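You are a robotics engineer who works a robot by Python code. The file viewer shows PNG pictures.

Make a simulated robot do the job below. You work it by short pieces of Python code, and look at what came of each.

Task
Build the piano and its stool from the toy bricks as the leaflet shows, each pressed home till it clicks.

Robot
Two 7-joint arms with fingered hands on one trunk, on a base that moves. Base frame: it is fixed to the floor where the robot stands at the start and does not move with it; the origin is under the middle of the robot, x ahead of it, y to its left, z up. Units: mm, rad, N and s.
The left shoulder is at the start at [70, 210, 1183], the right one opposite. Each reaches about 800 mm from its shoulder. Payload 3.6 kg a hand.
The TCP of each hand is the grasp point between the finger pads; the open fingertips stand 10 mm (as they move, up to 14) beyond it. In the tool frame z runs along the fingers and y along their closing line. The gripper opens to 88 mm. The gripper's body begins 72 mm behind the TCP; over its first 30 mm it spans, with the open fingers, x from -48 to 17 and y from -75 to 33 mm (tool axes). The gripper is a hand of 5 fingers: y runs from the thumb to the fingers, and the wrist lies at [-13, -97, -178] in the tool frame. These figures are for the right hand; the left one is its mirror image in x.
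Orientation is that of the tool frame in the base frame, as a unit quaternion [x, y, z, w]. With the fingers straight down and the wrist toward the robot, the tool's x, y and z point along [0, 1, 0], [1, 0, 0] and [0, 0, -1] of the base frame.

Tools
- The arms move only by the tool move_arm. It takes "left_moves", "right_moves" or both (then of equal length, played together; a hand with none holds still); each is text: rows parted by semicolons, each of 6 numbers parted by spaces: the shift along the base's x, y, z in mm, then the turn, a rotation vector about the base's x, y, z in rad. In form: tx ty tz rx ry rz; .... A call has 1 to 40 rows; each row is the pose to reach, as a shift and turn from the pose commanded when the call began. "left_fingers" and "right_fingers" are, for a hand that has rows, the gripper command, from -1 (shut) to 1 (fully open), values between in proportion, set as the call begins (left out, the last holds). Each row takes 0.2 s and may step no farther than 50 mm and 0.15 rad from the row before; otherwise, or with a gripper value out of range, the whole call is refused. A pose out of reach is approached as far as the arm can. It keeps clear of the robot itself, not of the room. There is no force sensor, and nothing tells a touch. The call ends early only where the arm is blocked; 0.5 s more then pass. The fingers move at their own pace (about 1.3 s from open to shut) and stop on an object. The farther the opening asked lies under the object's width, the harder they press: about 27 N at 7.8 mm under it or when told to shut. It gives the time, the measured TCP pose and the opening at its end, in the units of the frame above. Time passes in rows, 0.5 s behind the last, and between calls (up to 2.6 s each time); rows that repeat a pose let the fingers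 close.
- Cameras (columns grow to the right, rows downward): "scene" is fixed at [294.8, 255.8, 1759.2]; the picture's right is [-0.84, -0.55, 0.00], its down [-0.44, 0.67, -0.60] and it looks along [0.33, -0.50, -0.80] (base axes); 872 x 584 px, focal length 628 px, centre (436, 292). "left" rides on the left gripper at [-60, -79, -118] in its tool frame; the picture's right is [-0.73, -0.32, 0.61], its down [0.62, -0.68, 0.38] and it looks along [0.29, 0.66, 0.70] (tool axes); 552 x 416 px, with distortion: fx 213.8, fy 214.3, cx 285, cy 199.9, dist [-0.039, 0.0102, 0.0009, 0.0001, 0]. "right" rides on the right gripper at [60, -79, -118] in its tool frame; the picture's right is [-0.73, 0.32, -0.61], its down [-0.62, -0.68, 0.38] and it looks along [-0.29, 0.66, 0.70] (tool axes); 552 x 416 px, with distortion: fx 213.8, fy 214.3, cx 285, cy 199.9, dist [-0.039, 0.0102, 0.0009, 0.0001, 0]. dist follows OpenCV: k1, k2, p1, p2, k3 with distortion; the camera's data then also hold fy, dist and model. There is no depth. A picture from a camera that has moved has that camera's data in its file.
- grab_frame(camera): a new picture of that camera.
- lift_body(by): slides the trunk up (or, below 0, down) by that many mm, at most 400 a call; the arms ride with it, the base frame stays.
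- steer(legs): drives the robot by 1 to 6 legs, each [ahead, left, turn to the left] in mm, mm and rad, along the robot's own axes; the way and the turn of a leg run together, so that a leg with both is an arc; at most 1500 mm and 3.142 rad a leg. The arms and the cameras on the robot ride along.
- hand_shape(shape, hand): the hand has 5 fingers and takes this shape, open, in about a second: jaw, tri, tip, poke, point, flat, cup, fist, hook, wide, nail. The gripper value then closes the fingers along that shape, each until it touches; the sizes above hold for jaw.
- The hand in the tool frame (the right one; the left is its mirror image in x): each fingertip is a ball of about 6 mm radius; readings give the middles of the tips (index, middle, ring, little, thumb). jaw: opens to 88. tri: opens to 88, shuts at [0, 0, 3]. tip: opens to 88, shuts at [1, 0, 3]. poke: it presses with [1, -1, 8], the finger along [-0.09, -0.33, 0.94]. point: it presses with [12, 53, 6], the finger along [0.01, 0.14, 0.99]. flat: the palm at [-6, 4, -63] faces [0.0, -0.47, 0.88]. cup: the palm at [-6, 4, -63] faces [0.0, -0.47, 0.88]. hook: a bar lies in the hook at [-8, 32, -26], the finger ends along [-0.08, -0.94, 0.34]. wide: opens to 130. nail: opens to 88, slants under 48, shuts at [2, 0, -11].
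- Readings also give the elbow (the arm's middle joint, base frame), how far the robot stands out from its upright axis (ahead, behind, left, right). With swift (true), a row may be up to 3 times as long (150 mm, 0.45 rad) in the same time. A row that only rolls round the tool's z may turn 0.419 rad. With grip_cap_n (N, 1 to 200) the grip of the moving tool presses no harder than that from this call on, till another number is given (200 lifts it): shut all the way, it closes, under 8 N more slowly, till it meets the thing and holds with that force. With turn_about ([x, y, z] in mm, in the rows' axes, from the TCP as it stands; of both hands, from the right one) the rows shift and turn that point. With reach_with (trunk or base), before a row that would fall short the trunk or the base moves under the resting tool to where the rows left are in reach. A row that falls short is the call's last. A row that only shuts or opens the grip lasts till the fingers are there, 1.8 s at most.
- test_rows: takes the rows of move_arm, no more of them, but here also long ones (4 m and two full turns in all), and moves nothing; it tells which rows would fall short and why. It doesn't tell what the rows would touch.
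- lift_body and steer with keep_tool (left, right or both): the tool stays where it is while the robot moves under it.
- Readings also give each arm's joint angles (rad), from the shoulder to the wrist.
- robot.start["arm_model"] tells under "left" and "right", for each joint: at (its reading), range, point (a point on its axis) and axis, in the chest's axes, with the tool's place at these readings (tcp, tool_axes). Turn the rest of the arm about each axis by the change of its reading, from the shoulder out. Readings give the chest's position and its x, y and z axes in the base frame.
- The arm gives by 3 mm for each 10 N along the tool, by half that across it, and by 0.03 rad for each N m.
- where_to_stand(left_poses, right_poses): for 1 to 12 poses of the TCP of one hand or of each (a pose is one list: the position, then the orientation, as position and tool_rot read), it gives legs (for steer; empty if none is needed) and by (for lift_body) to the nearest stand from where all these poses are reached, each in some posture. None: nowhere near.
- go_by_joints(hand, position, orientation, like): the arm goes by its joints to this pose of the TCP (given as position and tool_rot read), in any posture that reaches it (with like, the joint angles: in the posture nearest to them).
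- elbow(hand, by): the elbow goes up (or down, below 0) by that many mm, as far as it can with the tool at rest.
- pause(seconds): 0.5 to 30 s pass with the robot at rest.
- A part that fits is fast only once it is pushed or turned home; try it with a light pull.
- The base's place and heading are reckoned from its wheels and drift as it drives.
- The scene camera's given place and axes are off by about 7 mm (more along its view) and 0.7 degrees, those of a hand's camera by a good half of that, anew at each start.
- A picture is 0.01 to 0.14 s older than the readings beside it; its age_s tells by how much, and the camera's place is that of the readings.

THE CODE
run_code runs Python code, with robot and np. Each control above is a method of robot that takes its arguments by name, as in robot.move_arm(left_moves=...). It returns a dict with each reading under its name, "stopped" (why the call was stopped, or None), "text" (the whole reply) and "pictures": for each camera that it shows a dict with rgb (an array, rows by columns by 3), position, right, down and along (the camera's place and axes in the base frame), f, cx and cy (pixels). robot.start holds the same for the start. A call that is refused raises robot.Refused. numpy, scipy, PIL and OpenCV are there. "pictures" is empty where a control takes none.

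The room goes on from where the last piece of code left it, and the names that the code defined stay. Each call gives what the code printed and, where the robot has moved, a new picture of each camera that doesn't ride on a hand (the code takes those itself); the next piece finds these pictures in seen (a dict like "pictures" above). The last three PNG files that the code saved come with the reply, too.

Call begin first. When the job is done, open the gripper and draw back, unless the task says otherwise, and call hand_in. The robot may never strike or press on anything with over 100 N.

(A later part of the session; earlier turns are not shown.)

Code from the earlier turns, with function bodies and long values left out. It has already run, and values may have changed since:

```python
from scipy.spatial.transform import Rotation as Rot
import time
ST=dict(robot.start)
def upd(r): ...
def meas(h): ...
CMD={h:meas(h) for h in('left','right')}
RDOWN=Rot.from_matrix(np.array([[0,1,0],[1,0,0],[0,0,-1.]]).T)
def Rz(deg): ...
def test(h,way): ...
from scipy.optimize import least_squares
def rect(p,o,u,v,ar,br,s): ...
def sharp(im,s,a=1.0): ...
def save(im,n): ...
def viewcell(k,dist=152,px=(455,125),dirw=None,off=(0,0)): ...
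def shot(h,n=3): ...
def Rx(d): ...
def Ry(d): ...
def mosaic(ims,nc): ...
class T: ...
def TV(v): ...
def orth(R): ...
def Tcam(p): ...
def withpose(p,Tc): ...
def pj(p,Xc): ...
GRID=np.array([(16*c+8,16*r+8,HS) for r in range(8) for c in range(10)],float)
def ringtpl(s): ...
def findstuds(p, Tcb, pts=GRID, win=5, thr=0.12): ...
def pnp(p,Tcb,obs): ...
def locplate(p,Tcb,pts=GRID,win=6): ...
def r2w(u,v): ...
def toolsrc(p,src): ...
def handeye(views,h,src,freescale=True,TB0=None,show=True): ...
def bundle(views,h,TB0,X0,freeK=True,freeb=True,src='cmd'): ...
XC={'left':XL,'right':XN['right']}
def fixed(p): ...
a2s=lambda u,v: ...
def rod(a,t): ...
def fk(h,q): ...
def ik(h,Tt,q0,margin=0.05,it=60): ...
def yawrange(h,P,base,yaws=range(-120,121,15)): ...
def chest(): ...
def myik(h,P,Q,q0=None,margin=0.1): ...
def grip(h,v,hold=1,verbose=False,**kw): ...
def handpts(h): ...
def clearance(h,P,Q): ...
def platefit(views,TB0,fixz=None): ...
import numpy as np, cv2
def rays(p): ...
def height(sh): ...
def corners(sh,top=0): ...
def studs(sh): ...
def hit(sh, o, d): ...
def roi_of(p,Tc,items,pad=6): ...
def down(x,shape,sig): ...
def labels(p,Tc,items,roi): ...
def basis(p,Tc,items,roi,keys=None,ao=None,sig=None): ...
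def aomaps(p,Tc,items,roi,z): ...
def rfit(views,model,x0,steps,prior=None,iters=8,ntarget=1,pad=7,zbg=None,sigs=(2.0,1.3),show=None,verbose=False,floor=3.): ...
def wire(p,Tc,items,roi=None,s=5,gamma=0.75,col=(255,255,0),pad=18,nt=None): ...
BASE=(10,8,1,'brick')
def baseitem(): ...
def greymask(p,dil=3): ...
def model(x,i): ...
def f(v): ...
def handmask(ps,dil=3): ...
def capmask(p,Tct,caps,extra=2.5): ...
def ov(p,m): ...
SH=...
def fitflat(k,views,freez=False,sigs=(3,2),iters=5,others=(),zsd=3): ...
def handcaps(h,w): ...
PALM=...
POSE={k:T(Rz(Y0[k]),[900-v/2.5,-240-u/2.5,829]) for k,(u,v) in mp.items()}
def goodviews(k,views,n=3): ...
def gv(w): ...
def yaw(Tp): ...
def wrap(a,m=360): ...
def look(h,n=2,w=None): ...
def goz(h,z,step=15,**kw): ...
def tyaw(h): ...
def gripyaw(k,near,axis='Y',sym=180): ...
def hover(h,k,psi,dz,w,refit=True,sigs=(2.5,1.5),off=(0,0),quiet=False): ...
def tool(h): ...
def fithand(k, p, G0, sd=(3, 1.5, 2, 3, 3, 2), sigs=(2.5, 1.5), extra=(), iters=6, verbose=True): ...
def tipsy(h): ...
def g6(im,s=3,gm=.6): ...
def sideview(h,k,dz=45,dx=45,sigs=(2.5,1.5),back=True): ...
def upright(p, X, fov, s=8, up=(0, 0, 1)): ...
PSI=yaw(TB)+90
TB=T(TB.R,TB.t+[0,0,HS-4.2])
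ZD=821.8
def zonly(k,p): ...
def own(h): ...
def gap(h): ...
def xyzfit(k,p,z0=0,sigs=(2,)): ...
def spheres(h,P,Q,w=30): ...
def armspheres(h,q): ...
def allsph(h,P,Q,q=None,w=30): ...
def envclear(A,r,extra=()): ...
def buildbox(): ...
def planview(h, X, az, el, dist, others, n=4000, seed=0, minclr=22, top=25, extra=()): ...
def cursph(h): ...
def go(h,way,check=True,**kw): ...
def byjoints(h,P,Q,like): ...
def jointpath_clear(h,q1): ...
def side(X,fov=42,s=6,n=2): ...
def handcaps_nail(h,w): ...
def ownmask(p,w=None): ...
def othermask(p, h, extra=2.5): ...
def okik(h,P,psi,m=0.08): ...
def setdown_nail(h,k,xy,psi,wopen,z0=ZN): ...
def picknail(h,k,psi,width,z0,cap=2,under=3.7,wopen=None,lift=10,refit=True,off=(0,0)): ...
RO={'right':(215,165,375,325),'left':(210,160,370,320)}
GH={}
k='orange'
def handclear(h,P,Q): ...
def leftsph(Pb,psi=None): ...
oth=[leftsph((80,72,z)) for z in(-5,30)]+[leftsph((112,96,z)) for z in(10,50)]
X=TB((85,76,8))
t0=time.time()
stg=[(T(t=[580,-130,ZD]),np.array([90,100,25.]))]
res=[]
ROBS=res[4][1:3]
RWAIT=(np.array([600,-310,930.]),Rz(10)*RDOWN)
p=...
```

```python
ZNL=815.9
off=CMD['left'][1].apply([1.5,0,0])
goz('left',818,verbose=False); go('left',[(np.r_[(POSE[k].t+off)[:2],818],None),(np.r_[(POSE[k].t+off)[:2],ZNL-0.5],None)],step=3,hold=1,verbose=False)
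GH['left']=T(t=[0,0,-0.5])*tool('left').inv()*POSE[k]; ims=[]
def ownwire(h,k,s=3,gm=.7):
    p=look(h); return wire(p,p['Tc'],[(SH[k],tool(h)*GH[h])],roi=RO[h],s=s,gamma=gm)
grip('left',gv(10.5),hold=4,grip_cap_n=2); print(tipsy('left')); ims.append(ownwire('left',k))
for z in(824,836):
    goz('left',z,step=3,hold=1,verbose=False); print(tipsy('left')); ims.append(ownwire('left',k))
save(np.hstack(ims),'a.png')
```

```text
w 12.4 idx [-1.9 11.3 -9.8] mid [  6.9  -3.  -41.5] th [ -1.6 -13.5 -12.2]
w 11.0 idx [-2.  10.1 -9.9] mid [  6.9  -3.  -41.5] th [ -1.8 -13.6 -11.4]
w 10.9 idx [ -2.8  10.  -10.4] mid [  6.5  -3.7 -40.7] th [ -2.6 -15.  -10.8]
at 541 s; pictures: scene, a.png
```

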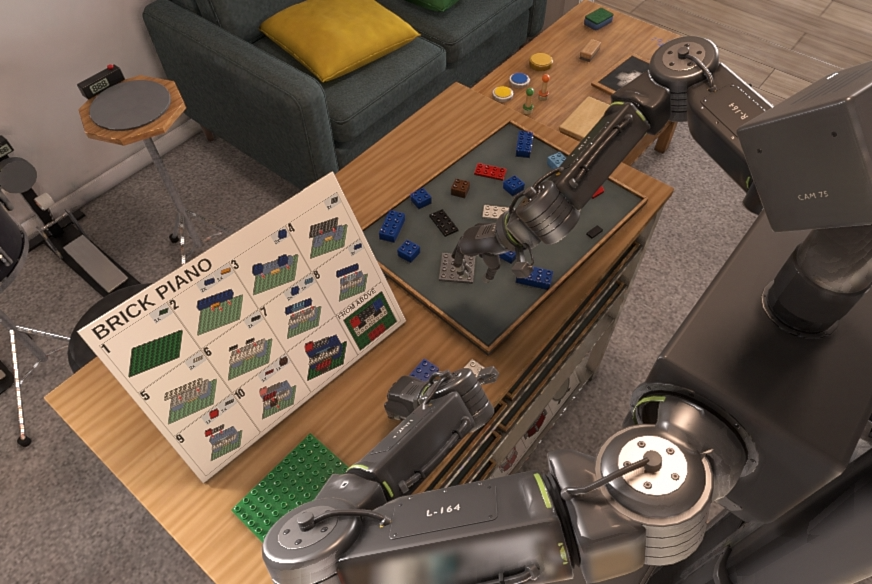

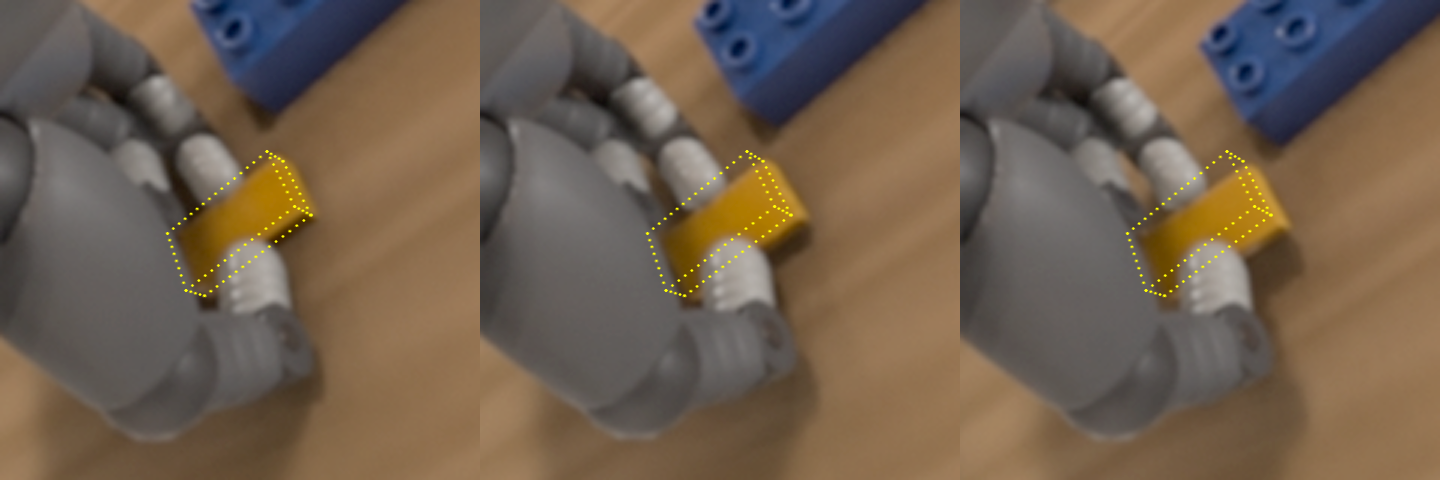

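```python
GH['left']=T(t=[0,0,4])*GH['left']
TGT=dict(orange=(80,72,0),b24b=(48,96,0),b24a=(112,96,0))
def tgtT(k,dz=0): return T(t=np.array(TGT[k],float)+[0,0,dz])
goz('left',850,step=5,verbose=False)
Tt=TB*tgtT(k,16)*GH['left'].inv(); print(Tt)
go('left',[(np.r_[Tt.t[:2],855],Tt.q),(Tt.t,None)],step=12,hold=1)
def toobs(dz=0):
    P,Q=ROBS; P=P+[0,0,dz]
    go('right',[((600,-130,930+dz),Rz(20)*RDOWN),(P+[-50,-70,30],Q),(P,Q)],step=30,hold=2,fingers=gv(8))
toobs()
pl=look('left',3); pr=look('right',3)
it=[(SH[k],tool('left')*GH['left']),(BASE,TB*baseitem()[1])]
save(wire(pl,pl['Tc'],it,s=4,roi=(200,120,480,380)),'a.png'); save(wire(pr,pr['Tc'],it,s=4,roi=(0,0,260,260)),'b.png')
```

```text
T(t=[648.97 122.37 841.3 ], ypr=[ 83.54   0.   180.  ])
left at [649.1 124.  842.1] err [0.13 1.63 0.8 ] rot err [ 0.    0.   -0.03] w 10.4 t 546.5
right at [726.   10.6 914.1] err [-0.49  0.22 -0.21] rot err [-0.19  0.28  0.01] w 6.6 t 551.2
at 551 s; pictures: scene, a.png, b.png
```

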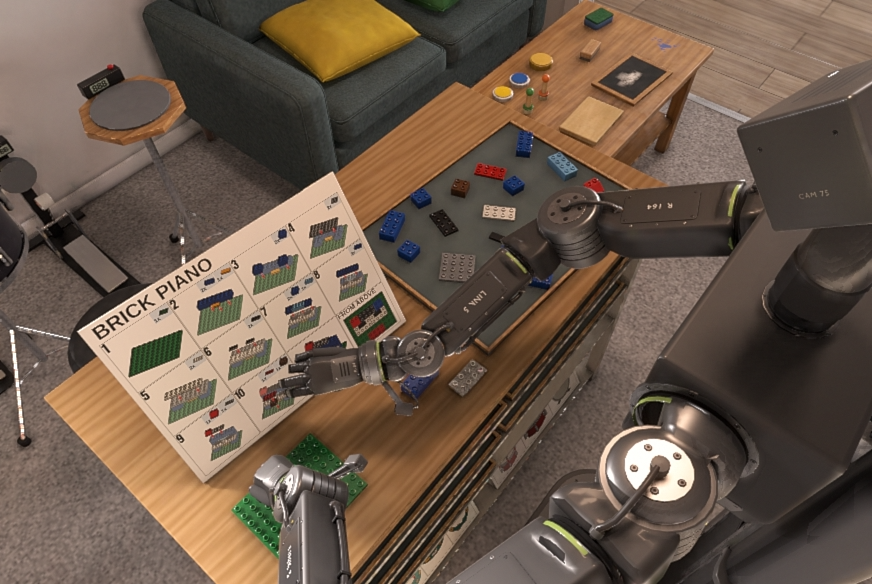

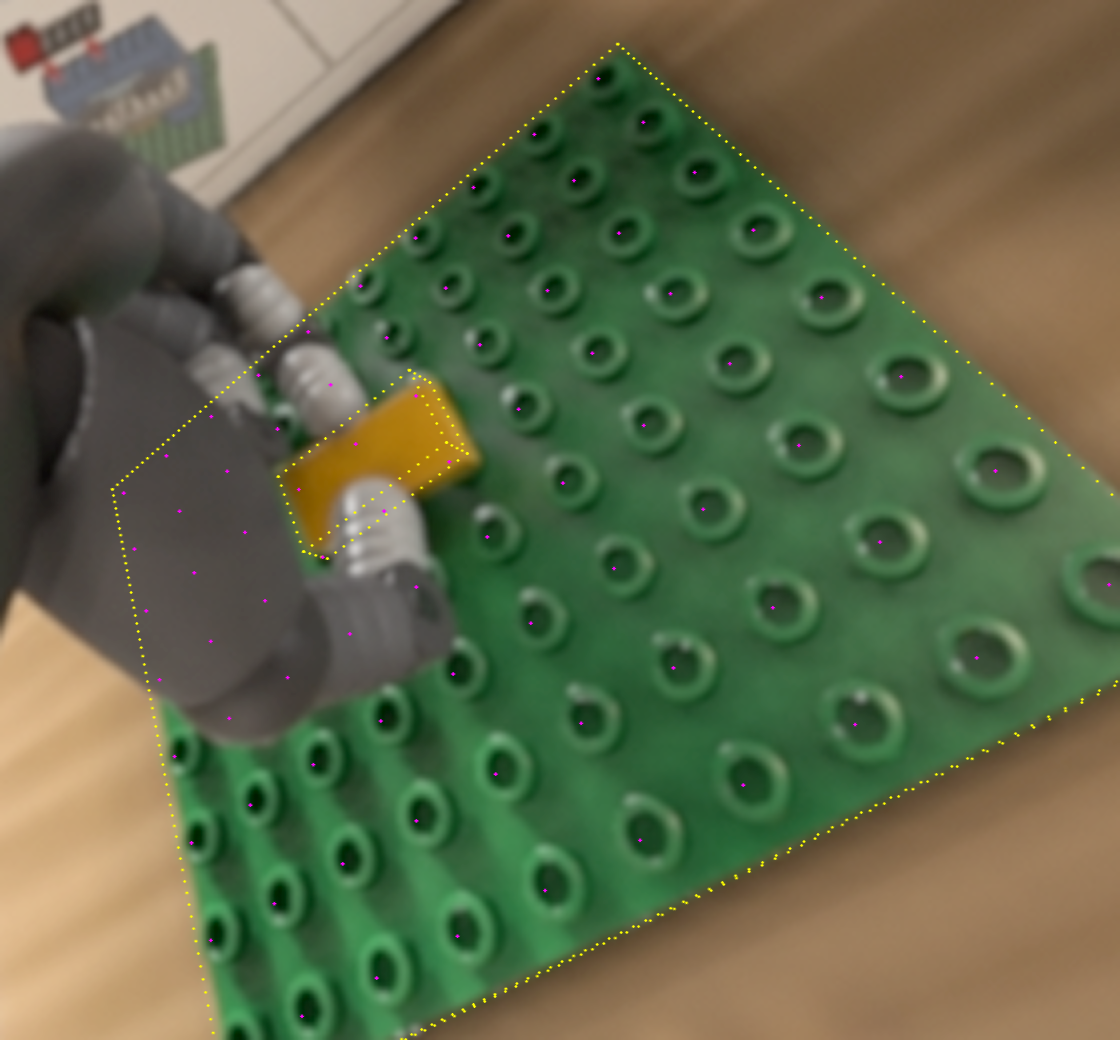

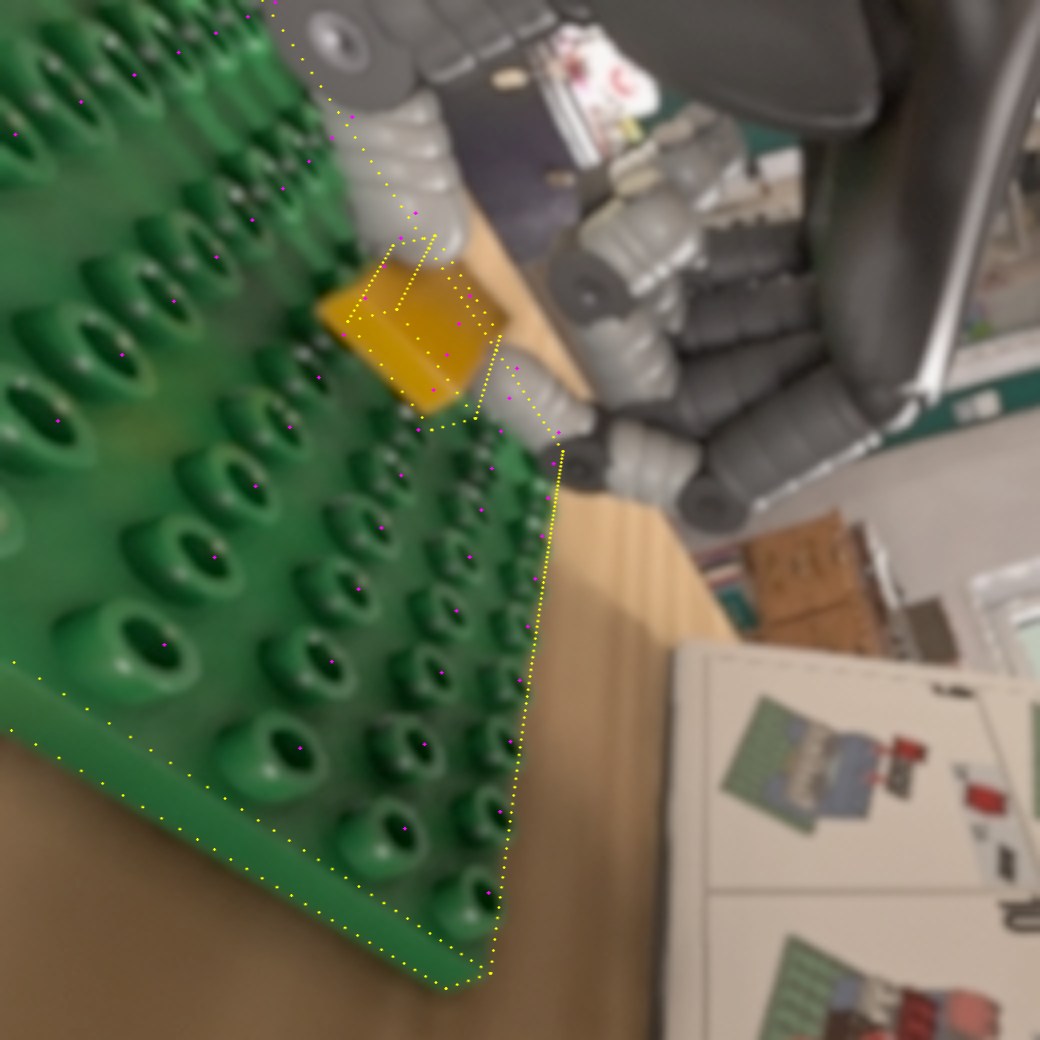

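```python
BUILT=[]   # (name) in order
def builtitems(): return [(SH[b],tgtT(b)) for b in BUILT]
def freegrid():
    m=np.ones(len(GRID),bool)
    for b in BUILT:
        if TGT[b][2]==0: m&=~((np.abs(GRID[:,0]-TGT[b][0])<8*SH[b][0])&(np.abs(GRID[:,1]-TGT[b][1])<8*SH[b][1]))
    return GRID[m]
def visible(p,Tcb,pts,extra=()):
    ok=np.ones(len(pts),bool); H,W=p['rgb'].shape[:2]
    for dx,dy in((0,0),(4,0),(-4,0),(0,4),(0,-4)):
        Y=pts+[dx,dy,0.3]; Xc=Tcb.inv()(Y); uv=pj(p,Xc); ok&=(Xc[:,2]>20)&(uv[:,0]>2)&(uv[:,1]>2)&(uv[:,0]<W-3)&(uv[:,1]<H-3)&(np.abs(Xc[:,:2]/Xc[:,2:]).max(1)<1.7)
        ok&=~p['mask'][np.clip(uv[:,1].astype(int),0,H-1),np.clip(uv[:,0].astype(int),0,W-1)]
        for sh,Tp in builtitems()+list(extra):
            M=Tp.inv(); o=M(Tcb.t); t,l,_=hit(sh,o,(M(Y)-o).astype(np.float32)); ok&=~(t<0.995)
    return pts[ok]
def pnp_prior(p,T0,Tcb,obs,st=1.5,sr=0.25):
    X=np.array([o[0] for o in obs]);U=np.array([o[1] for o in obs])
    def f(v):
        Tn=Tcb*TV(v); d=(T0.inv()*Tn).vec(); r=((pj(p,Tn.inv()(X))-U)/0.25).ravel()
        r=np.sign(r)*np.sqrt(2*np.log1p(r*r/2)); return np.r_[r,d[:3]/st,d[3:]/sr]
    s=least_squares(f,np.zeros(6)); Tn=Tcb*TV(s.x); return Tn,np.median(np.abs(pj(p,Tn.inv()(X))-U))*1.48
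def register(p,extra=(),verbose=True):
    T0=TB.inv()*p['Tc']; Tcb=T0
    for w in(4,2,1.5):
        pts=visible(p,Tcb,freegrid(),extra)
        if p['name']=='right': pts=pts[np.linalg.norm(pts-Tcb.t,axis=1)<235]
        obs=findstuds(p,Tcb,pts,w,thr=0.1); Tcb,e=pnp_prior(p,T0,Tcb,obs)
    p['Tcb']=Tcb; p['obs']=obs; D=T0*Tcb.inv()
    if verbose: print(' reg',p['name'],len(obs),'studs',round(e,2),'px; plate centre seen off by',D((80,64,0))-[80,64,0],'rot',D.vec()[3:])
    return Tcb
def near(k,Pb,r=45):
    out=[]
    for sh,Tp in builtitems():
        d=np.maximum(np.abs(Tp.t[:2]-Pb.t[:2])-8*(np.array(sh[:2])+np.array(SH[k][:2])),0)
        if np.linalg.norm(d)<r: out.append((sh,Tp))
    return out+[baseitem()]
def fit6(k,views,P0,sd=(3,3,3,6,6,4),sigs=(2.5,1.5),iters=6,pad=5):
    C=T(t=[0,0,height(SH[k])/2]); un=lambda x:P0*C*TV(x)*C.inv(); ctx=near(k,P0)
    model=lambda x,i:(views[i]['Tcb'],[(SH[k],un(x))]+ctx)
    x,s,rms,outs=rfit(views,model,np.zeros(6),[.35,.35,.35,1,1,.7],prior=(np.zeros(6),sd),sigs=sigs,iters=iters,pad=pad)
    return un(x),s,rms,outs
def rel(k,P):
    d=tgtT(k).inv()*P; e=d.q.as_euler('xyz',degrees=True); e[2]=wrap(e[2],180 if SH[k][0]!=SH[k][1] else (360 if SH[k][3]=='slope' else 90)); return np.r_[d.t,e]
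def both(n=2):
    pl=look('left',n); pr=look('right',n); pr['mask']=pr['mask']|othermask(pr,'left',2); return pl,pr
def show2(k,P,views,outs=None,name='a.png',size=560):
    ims=[]
    for p in views:
        roi=roi_of(p,p['Tcb'],[(SH[k],P)],22); s=size/max(roi[2]-roi[0],roi[3]-roi[1]); ims.append(wire(p,p['Tcb'],[(SH[k],P)],roi=roi,s=s,gamma=.65))
    save(mosaic(ims,len(ims)),name)
    if outs: save(mosaic([cv2.resize(o,None,fx=1000/o.shape[1],fy=1000/o.shape[1]) for o in outs],1),'r.png')
t0=time.time(); pl,pr=both(); P0=TB.inv()*tool('left')*GH['left']
for p in(pl,pr): register(p,[(SH[k],P0)])
P0=pl['Tcb']*XC['left'].inv()*GH['left']
P,s,rms,outs=fit6(k,[pl,pr],P0,sigs=(3,2.5,1.5)); print(rel(k,P),s,rms,time.time()-t0); show2(k,P,[pl,pr],outs)
```

```text
reg left 41 studs 0.12 px; plate centre seen off by [ 0.99  0.43 -0.75] rot [-0.06  0.06 -0.15]
 reg right 25 studs 0.15 px; plate centre seen off by [ 1.44 -0.46  0.05] rot [ 0.21 -0.1  -0.36]
[-0.29 -1.16 16.04 11.93  2.72 -2.45] [0.16 0.18 0.26 0.75 1.01 0.65] [5.4, 6.7] 12.852219343185425
at 551 s; pictures: a.png, r.png
```

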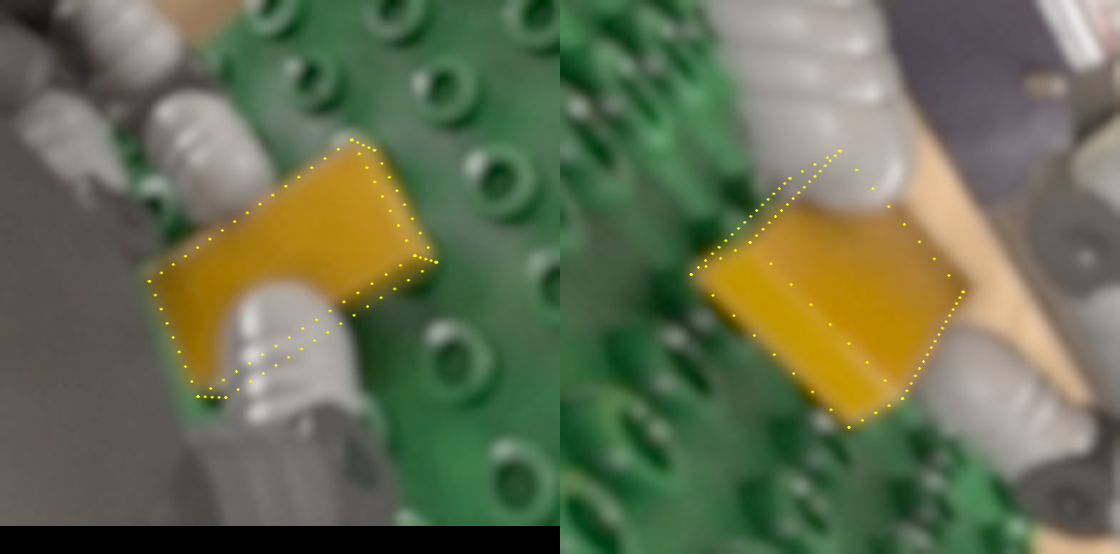

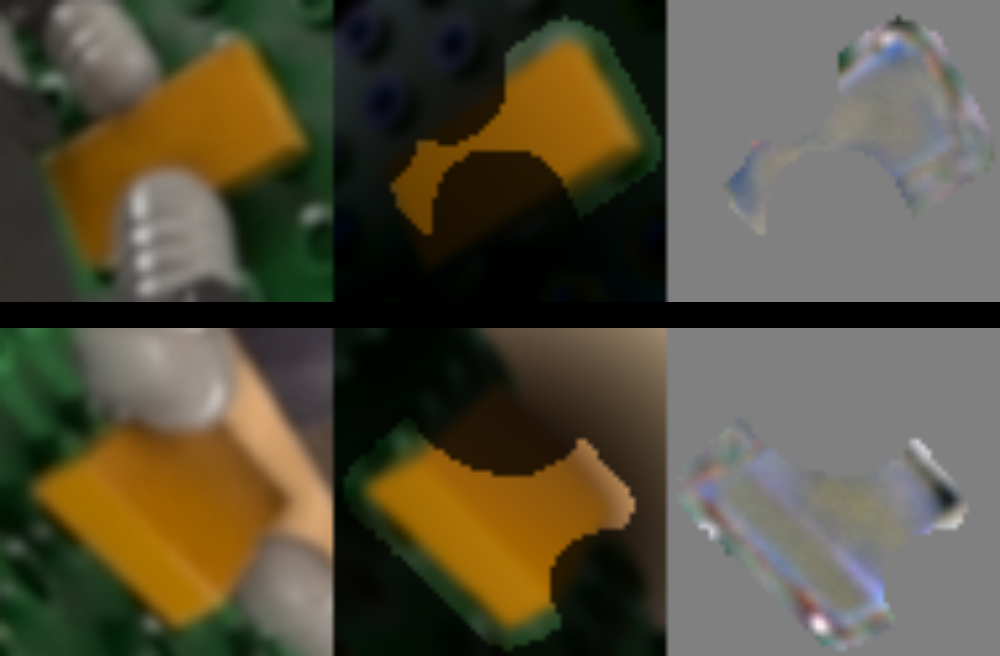

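```python
def canon(k,P):
    e=(tgtT(k).inv()*P).q.as_euler('xyz',degrees=True)[2]; m=180 if SH[k][0]!=SH[k][1] else (360 if SH[k][3]=='slope' else 90)
    return P*T(Rz(-(e-wrap(e,m))))
def servo(k,P,dz,step=4,tilt=1.0,dxy=(0,0),hold=2):
    P=canon(k,P); e=rel(k,P); Td=T(Rot.from_euler('xyz',[e[3]*(1-tilt),e[4]*(1-tilt),0],degrees=True),tgtT(k,dz).t+[dxy[0],dxy[1],0])
    D=Td*P.inv(); Tn=TB*D*TB.inv()*tool('left')
    GH['left']=(TB*PLTOOL[0]).inv()*TB*P
    go('left',[(Tn.t,Tn.q)],step=step,astep=0.04,hold=hold,verbose=False); return Td
PLTOOL=[None]
def tight(p,k):
    # leave out only the grey pixels inside the modelled hand, for coloured parts
    if k.startswith(('grey','white','t','blk')): return
    I=cv2.GaussianBlur(p['rgb'].astype(np.float32),(0,0),0.8); sat=(I.max(2)-I.min(2))/(I.max(2)+5)
    g=cv2.dilate((sat<0.36).astype(np.uint8),np.ones((3,3),np.uint8))>0
    p['mask0']=p['mask']; p['mask']=p['mask']&cv2.dilate(g.astype(np.uint8),np.ones((3,3),np.uint8)).astype(bool)
def measure(k,P0=None,sigs=(1.5,),sd=(2,2,2,4,4,3),show=True,held=True,res=False,name='a.png'):
    pl,pr=both(); Pg=P0 or TB.inv()*tool('left')*GH['left']
    for p in(pl,pr): register(p,[(SH[k],Pg)],verbose=False); tight(p,k)
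    PLTOOL[0]=pl['Tcb']*XC['left'].inv()
    if P0 is None: P0=PLTOOL[0]*GH['left']
    P,s,rms,outs=fit6(k,[pl,pr],P0,sd=sd,sigs=sigs)
    dv=(TB.inv()*tool('left')).t-PLTOOL[0].t
    print(k,'off',rel(k,P),'sd',s,'rms',rms,'studs',len(pl['obs']),len(pr['obs']),'cmd-true',dv)
    if held: GH['left']=PLTOOL[0].inv()*P
    if show: show2(k,P,[pl,pr],outs if res else None,name)
    LAST[:]=[pl,pr]; return P
LAST=[]
PLTOOL[0]=pl['Tcb']*XC['left'].inv()
servo(k,P,12); P=measure(k,show=False); servo(k,P,7.2); P=measure(k,res=True)
```

```text
orange off [ 0.38 -0.24 13.33  0.57  3.42 -0.68] sd [0.11 0.11 0.16 0.63 0.54 0.43] rms [4.3, 5.5] studs 45 24 cmd-true [ 0.84  0.67 -1.06]
orange off [-0.67 -0.05  7.38 -0.52  0.72  0.09] sd [0.12 0.11 0.11 0.71 0.35 0.37] rms [4.3, 5.3] studs 46 21 cmd-true [ 1.6   0.62 -1.04]
at 554 s; pictures: scene, a.png, r.png
```

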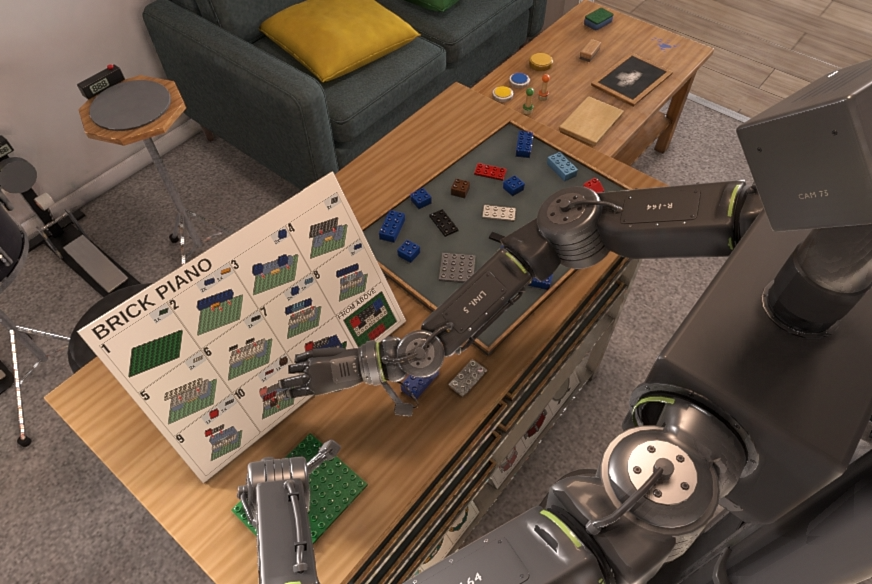

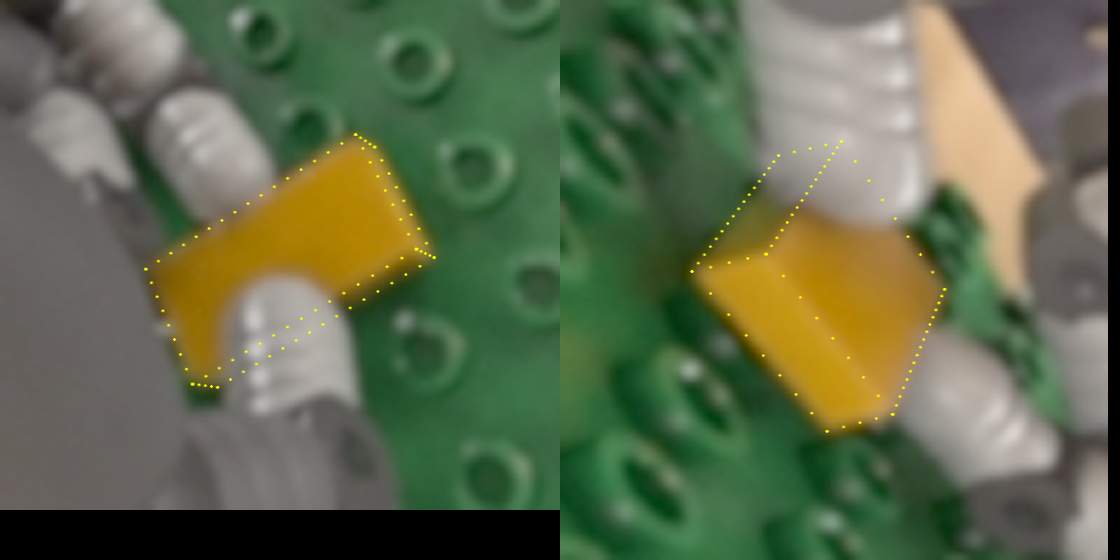

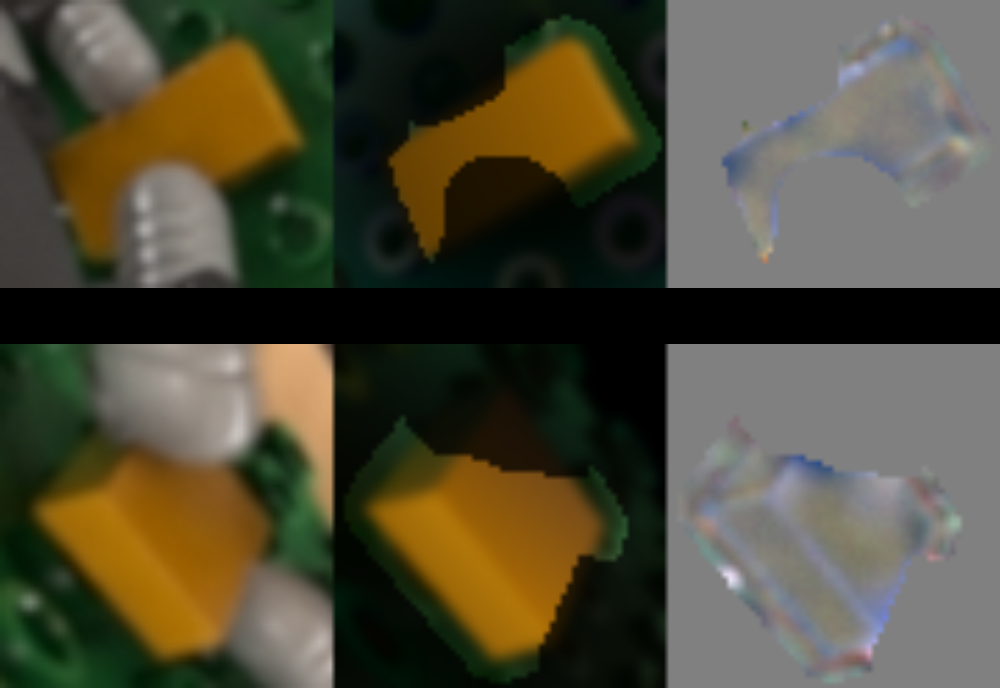

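```python
servo(k,P,5.2,tilt=0); P=measure(k,show=False)
servo(k,P,3.0,tilt=0,step=1.5); P=measure(k,show=False); print(meas('left')[0]-CMD['left'][0])
goz('left',CMD['left'][0][2]-1.5,step=1,hold=2); P=measure(k)
```

```text
orange off [ 0.53  0.53  4.94  0.44  0.16 -1.03] sd [0.13 0.11 0.12 0.62 0.39 0.35] rms [3.9, 6.0] studs 47 19 cmd-true [ 1.04  0.37 -1.06]
orange off [ 0.52  0.23  4.18  0.06  0.44 -0.14] sd [0.12 0.12 0.11 0.66 0.38 0.38] rms [4.2, 5.6] studs 44 18 cmd-true [ 0.53 -0.09 -2.  ]
[ 0.14 -0.26  1.59]
left at [649.  121.8 827.8] err [-0.06 -0.16  2.59] rot err [-0.02 -0.32  0.08] w 11.3 t 556.2
orange off [ 0.46  0.21  4.08  0.95  0.29 -0.3 ] sd [0.15 0.12 0.12 0.67 0.41 0.42] rms [4.4, 7.5] studs 44 17 cmd-true [ 0.63  0.03 -3.02]
at 556 s; pictures: scene, a.png
```

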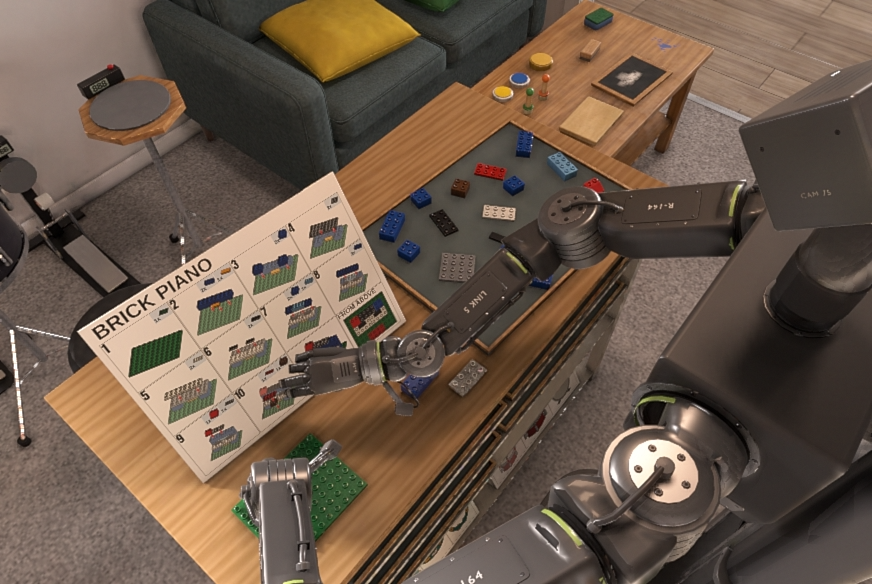

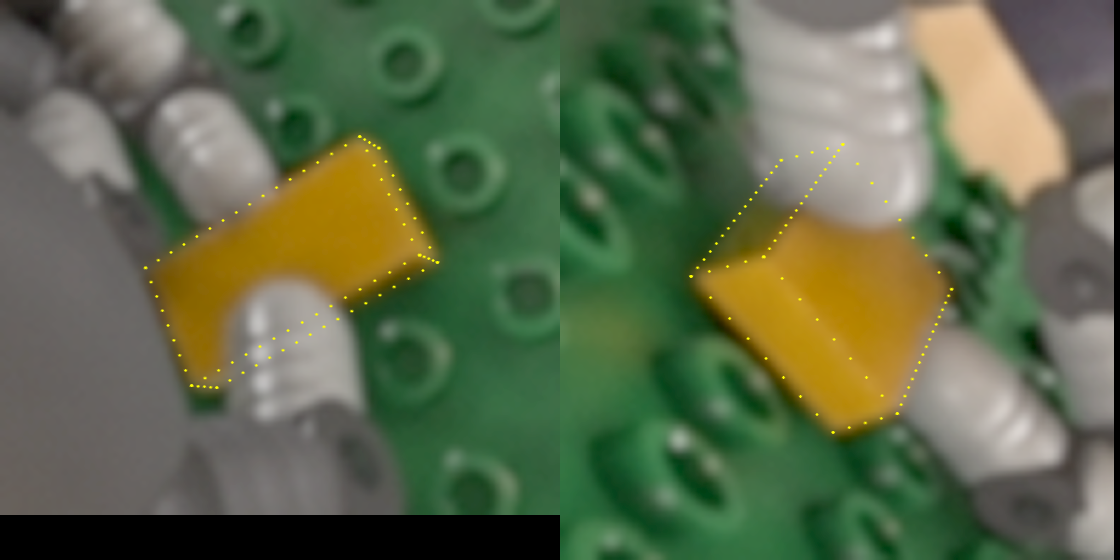

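```python
goz('left',CMD['left'][0][2]+2.0,step=1,hold=1,verbose=False)
grip('left',gv(24),hold=3); P=measure(k,P0=P,held=False,name='b.png')
goz('left',CMD['left'][0][2]+14,step=3,hold=1,verbose=False); P=measure(k,P0=P,held=False)
```

```text
orange off [-0.14 -0.09  3.7   4.61  0.54  0.07] sd [0.15 0.09 0.1  0.6  0.32 0.32] rms [7.6, 9.8] studs 40 18 cmd-true [-0.07  2.87 -3.3 ]
orange off [-0.25 -0.06  3.72  6.37  0.92  0.18] sd [0.11 0.06 0.08 0.46 0.22 0.23] rms [6.6, 6.2] studs 45 28 cmd-true [-0.11  3.98 -0.75]
at 560 s; pictures: scene, b.png, a.png
```

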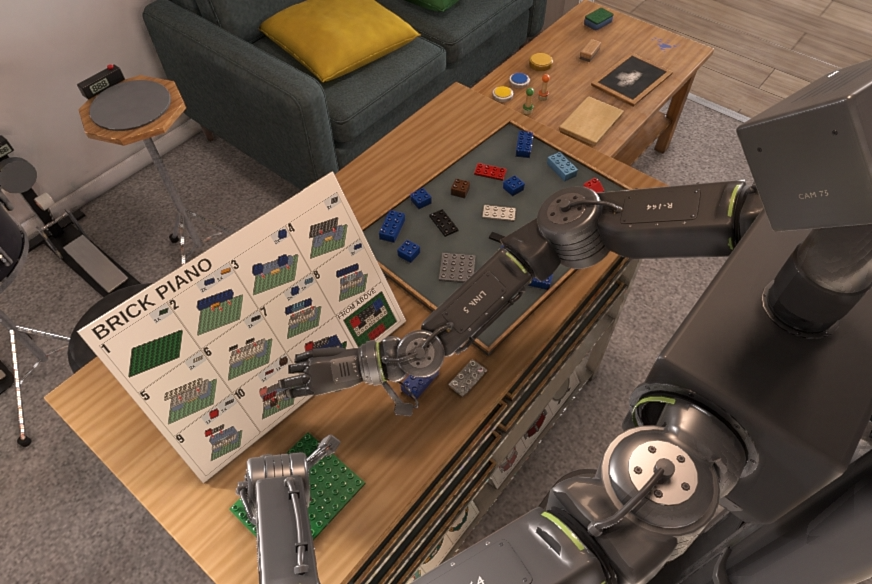

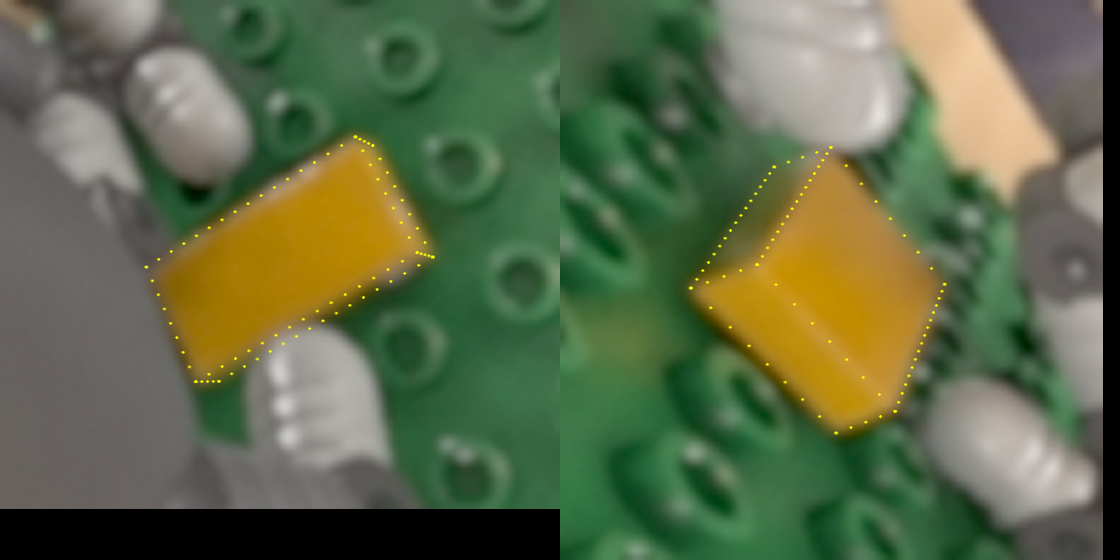

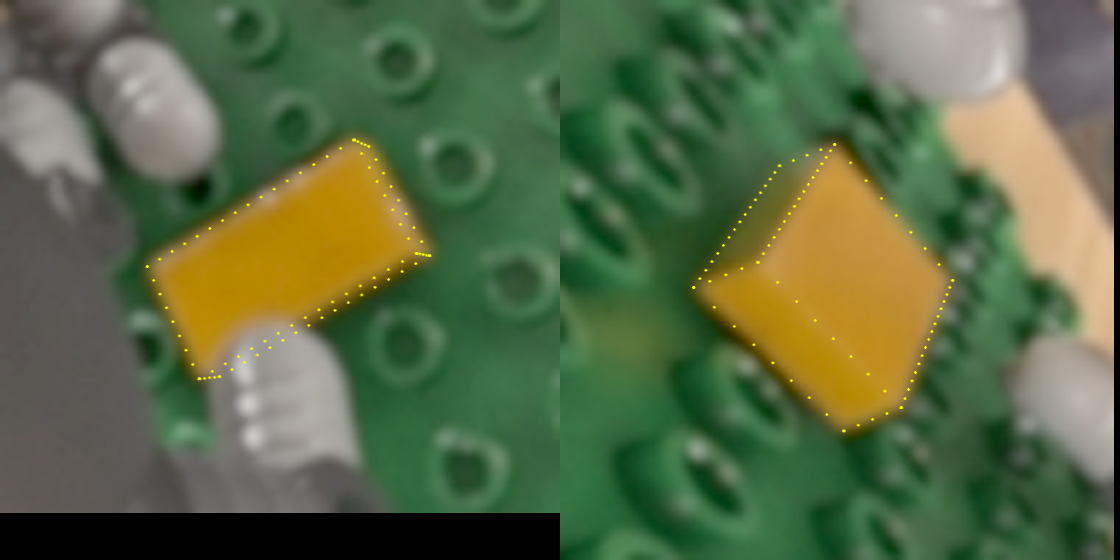

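```python
def updTB(pl,w=1.0):
    global TB
    Tn=pl['Tc']*pl['Tcb'].inv(); c=np.array([80,64,0.]); cw=Tn(c); y=yaw(Tn)
    cw[2]=TB.t[2]; cw=TB(c)+w*(cw-TB(c)); y=yaw(TB)+w*wrap(y-yaw(TB)); TB=T(Rz(y),cw-Rz(y).apply(c)); return TB
TB0_=TB; print(updTB(LAST[0]), 'z seen',(LAST[0]['Tc']*LAST[0]['Tcb'].inv())((80,64,0))); PSI=yaw(TB)+90
goz('left',875,step=10,verbose=False); upd(robot.hand_shape(shape='poke',hand='left')); print(ST['left_fingertips'],ST['left_grip_width'])
c=TB(tgtT(k).t)
go('left',[(np.r_[c[:2],862],Rz(PSI)*RDOWN)],hold=2); print(ST['left_fingertips'])
pl,pr=both(); save(mosaic([g6(pl['rgb'][140:340,180:380],3),g6(upright(pr,c+[0,0,25],50,7),1)],2),'a.png')
```

```text
T(t=[590.78 208.55 828.2 ], ypr=[-96.83   0.     0.  ]) z seen [644.8  121.5  827.46]
[[-2.2, 2.1, 3.0], [6.7, -3.0, -38.5], [21.0, -6.7, -44.3], [32.1, -7.5, -47.1], [-9.7, 0.7, -31.0]] 0.0
left at [652.1 121.1 860.6] err [-0.65  0.55 -1.4 ] rot err [ 0.01  0.16 -0.14] w 0.0 t 564.4
[[-1.9, 0.7, 3.4], [7.4, -2.8, -38.8], [20.3, -6.2, -46.3], [31.0, -6.7, -52.5], [-4.8, -3.0, -33.6]]
at 564 s; pictures: scene, a.png
```

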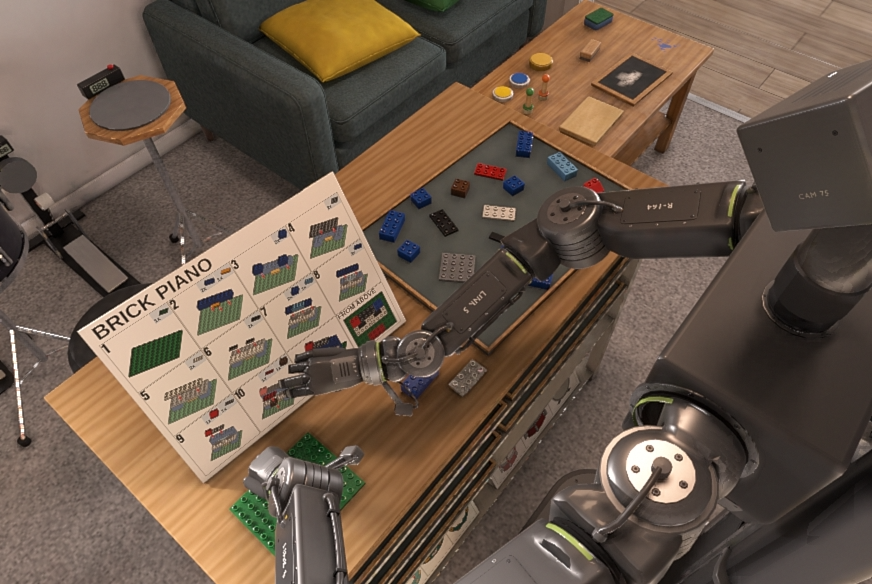

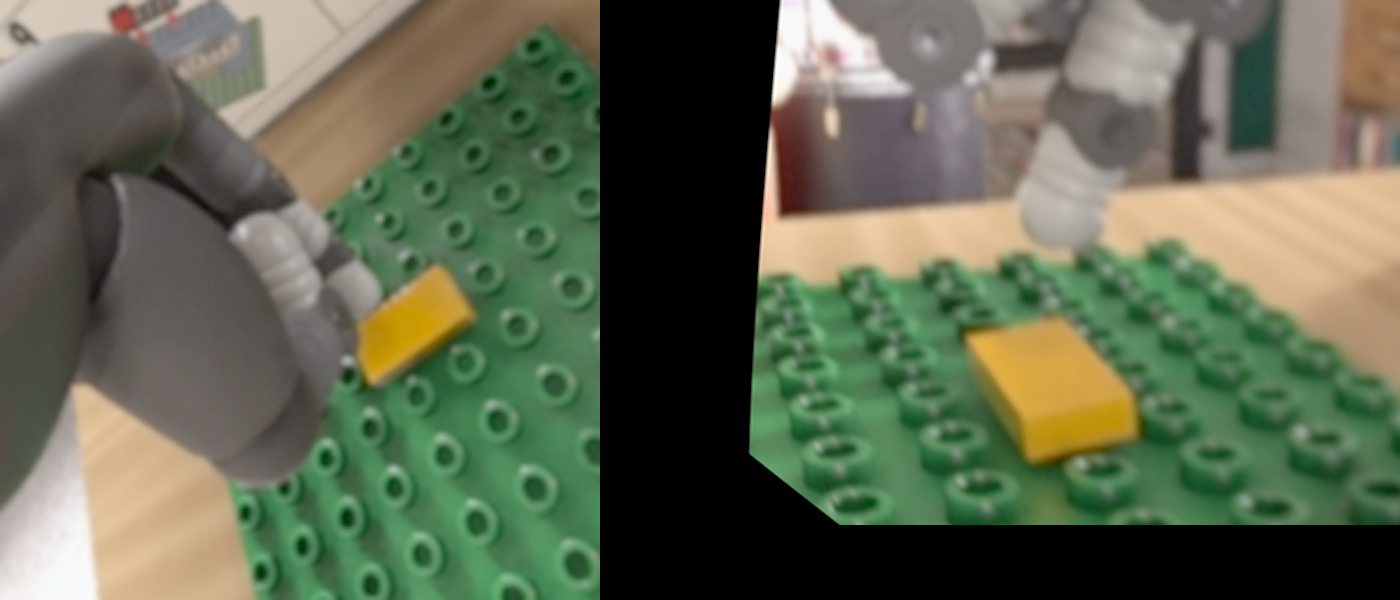

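```python
Q=Rz(PSI)*RDOWN; xy=(c-Q.apply([-1.9,0.8,0]))[:2]
go('left',[(np.r_[xy,851],Q)],step=5,hold=1); ims=[]
for z in(847,845,843,841,839,837):
    goz('left',z,step=1,hold=1,verbose=False); m=meas('left')[0]; pr=look('right'); ims.append(g6(upright(pr,c+[0,0,10],28,9),1)); print(z,'meas z',m[2],'err',m-CMD['left'][0],ST['left_fingertips'][0])
save(mosaic(ims,3),'a.png')
```

```text
left at [650.9 121.8 850.4] err [-1.28 -0.73 -0.6 ] rot err [ 0.01  0.16 -0.14] w 0.0 t 565.4
847 meas z 847.5 err [ 0.22 -0.03  0.5 ] [-1.9, 0.7, 3.4]
845 meas z 845.2 err [0.02 0.97 0.2 ] [-1.9, 0.7, 3.4]
843 meas z 844.3 err [-0.38 -0.43  1.3 ] [-1.4, -3.1, 0.8]
841 meas z 844.2 err [-1.08  0.17  3.2 ] [-2.1, -0.7, 2.9]
839 meas z 843.7 err [-0.88  0.27  4.7 ] [-1.7, 0.8, 3.6]
837 meas z 841.9 err [ 0.12 -0.03  4.9 ] [-2.6, -0.1, 2.0]
at 571 s; pictures: scene, a.png
```

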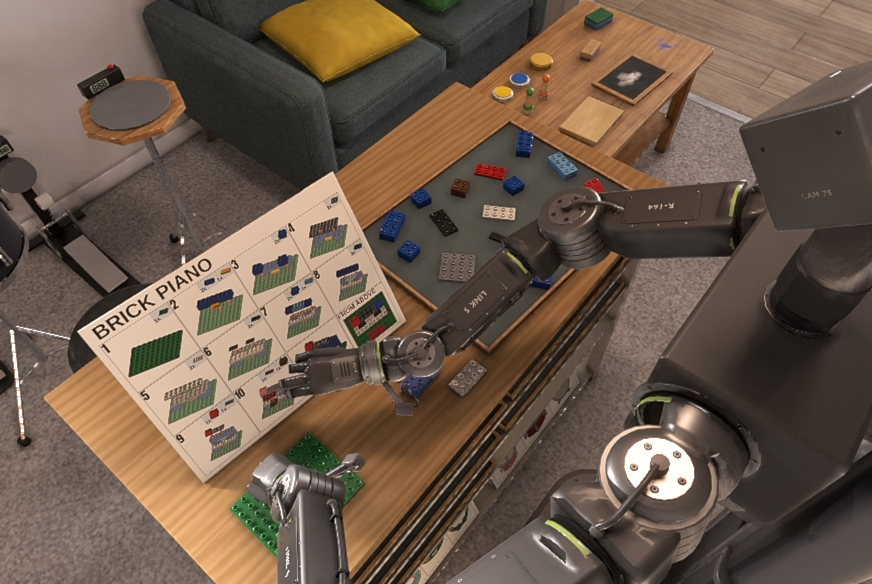

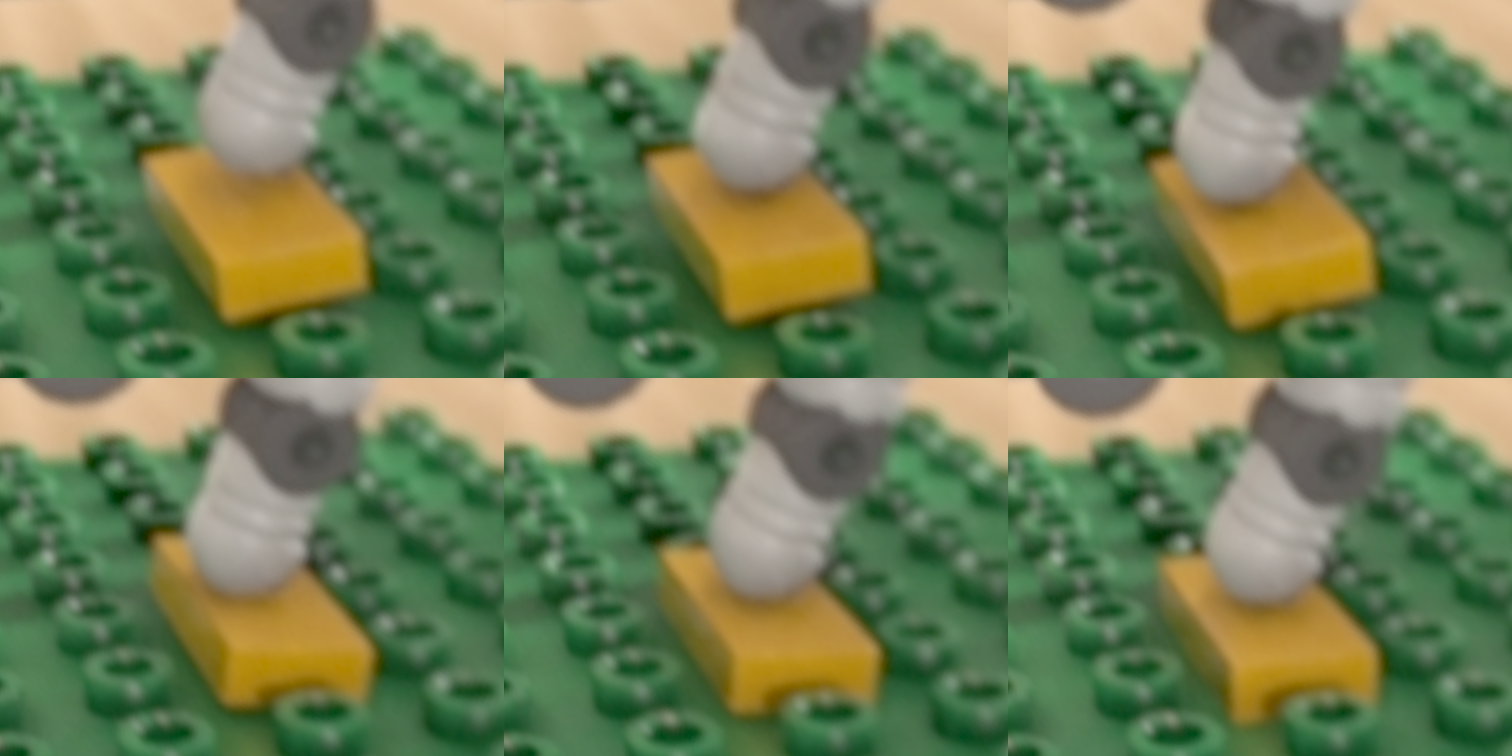

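```python
ims=[]
for z in(835,833):
    goz('left',z,step=1,hold=1,verbose=False); m=meas('left')[0]; pr=look('right'); ims.append(g6(upright(pr,c+[0,0,10],28,9),1)); print(z,'meas z',m[2],'err',m-CMD['left'][0],ST['left_fingertips'][0])
goz('left',846,step=3,verbose=False); go('left',[(CMD['left'][0]+[0,0,20],None),(CMD['left'][0]+[0,25,25],None)],hold=2,verbose=False)
pr=look('right'); ims.append(g6(upright(pr,c+[0,0,10],28,9),1)); save(mosaic(ims,3),'b.png')
def ownmask(p,w=None):
    h=p['name']; w=p['w'] if w is None else w
    m=capmask(p,XC[h],capsof(h,w)).astype(np.uint8)
    cv2.fillPoly(m,[np.array(PALM[h],np.int32)],1); return m>0
def capsof(h,w):
    sx=1 if h=='right' else -1; s=ST[h+'_shape']
    if s=='nail': return handcaps_nail(h,w)
    if s=='poke': return [((2*sx,1,3),6.5,(5*sx,14,-30),9),((5*sx,14,-30),9,(10*sx,30,-60),10),((5*sx,-2,-33),8,(5*sx,-24,-30),10),((5*sx,-24,-30),10,(0,-32,-58),15),((-7*sx,3,-26),8,(-7*sx,22,-27),9),((-21*sx,3,-33),8,(-21*sx,22,-33),9)]
    return handcaps(h,w)
def othermask(p,h,extra=2.5): return capmask(p,tool(h).inv()*p['Tc'],capsof(h,ST[h+'_grip_width']),extra)
P=measure(k,P0=tgtT(k,0.5),held=False)
```

```text
835 meas z 841.6 err [0.22 0.07 6.6 ] [-2.1, -1.0, 1.6]
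833 meas z 840.0 err [1.22 0.37 7.  ] [-1.7, -2.0, 2.3]
Traceback (most recent call last):
  File "code90", line 28, in register
    obs=findstuds(p,Tcb,pts,w,thr=0.1); Tcb,e=pnp_prior(p,T0,Tcb,obs)
                                              ~~~~~~~~~^^^^^^^^^^^^^^
  File "code90", line 22, in pnp_prior
    s=least_squares(f,np.zeros(6)); Tn=Tcb*TV(s.x); return Tn,np.median(np.abs(pj(p,Tn.inv()(X))-U))*1.48
  File "code90", line 20, in f
    Tn=Tcb*TV(v); d=(T0.inv()*Tn).vec(); r=((pj(p,Tn.inv()(X))-U)/0.25).ravel()
                                                  ~~~~~~~~^^^
  File "code15", line 6, in __call__
    def __call__(s,X): return np.asarray(X,float)@s.R.T+s.t
                              ~~~~~~~~~~~~~~~~~~~^~~~~~
ValueError: matmul: Input operand 1 has a mismatch in its core dimension 0, with gufunc signature (n?,k),(k,m?)->(n?,m?) (size 3 is different from 0)
at 576 s; pictures: scene, b.png
```

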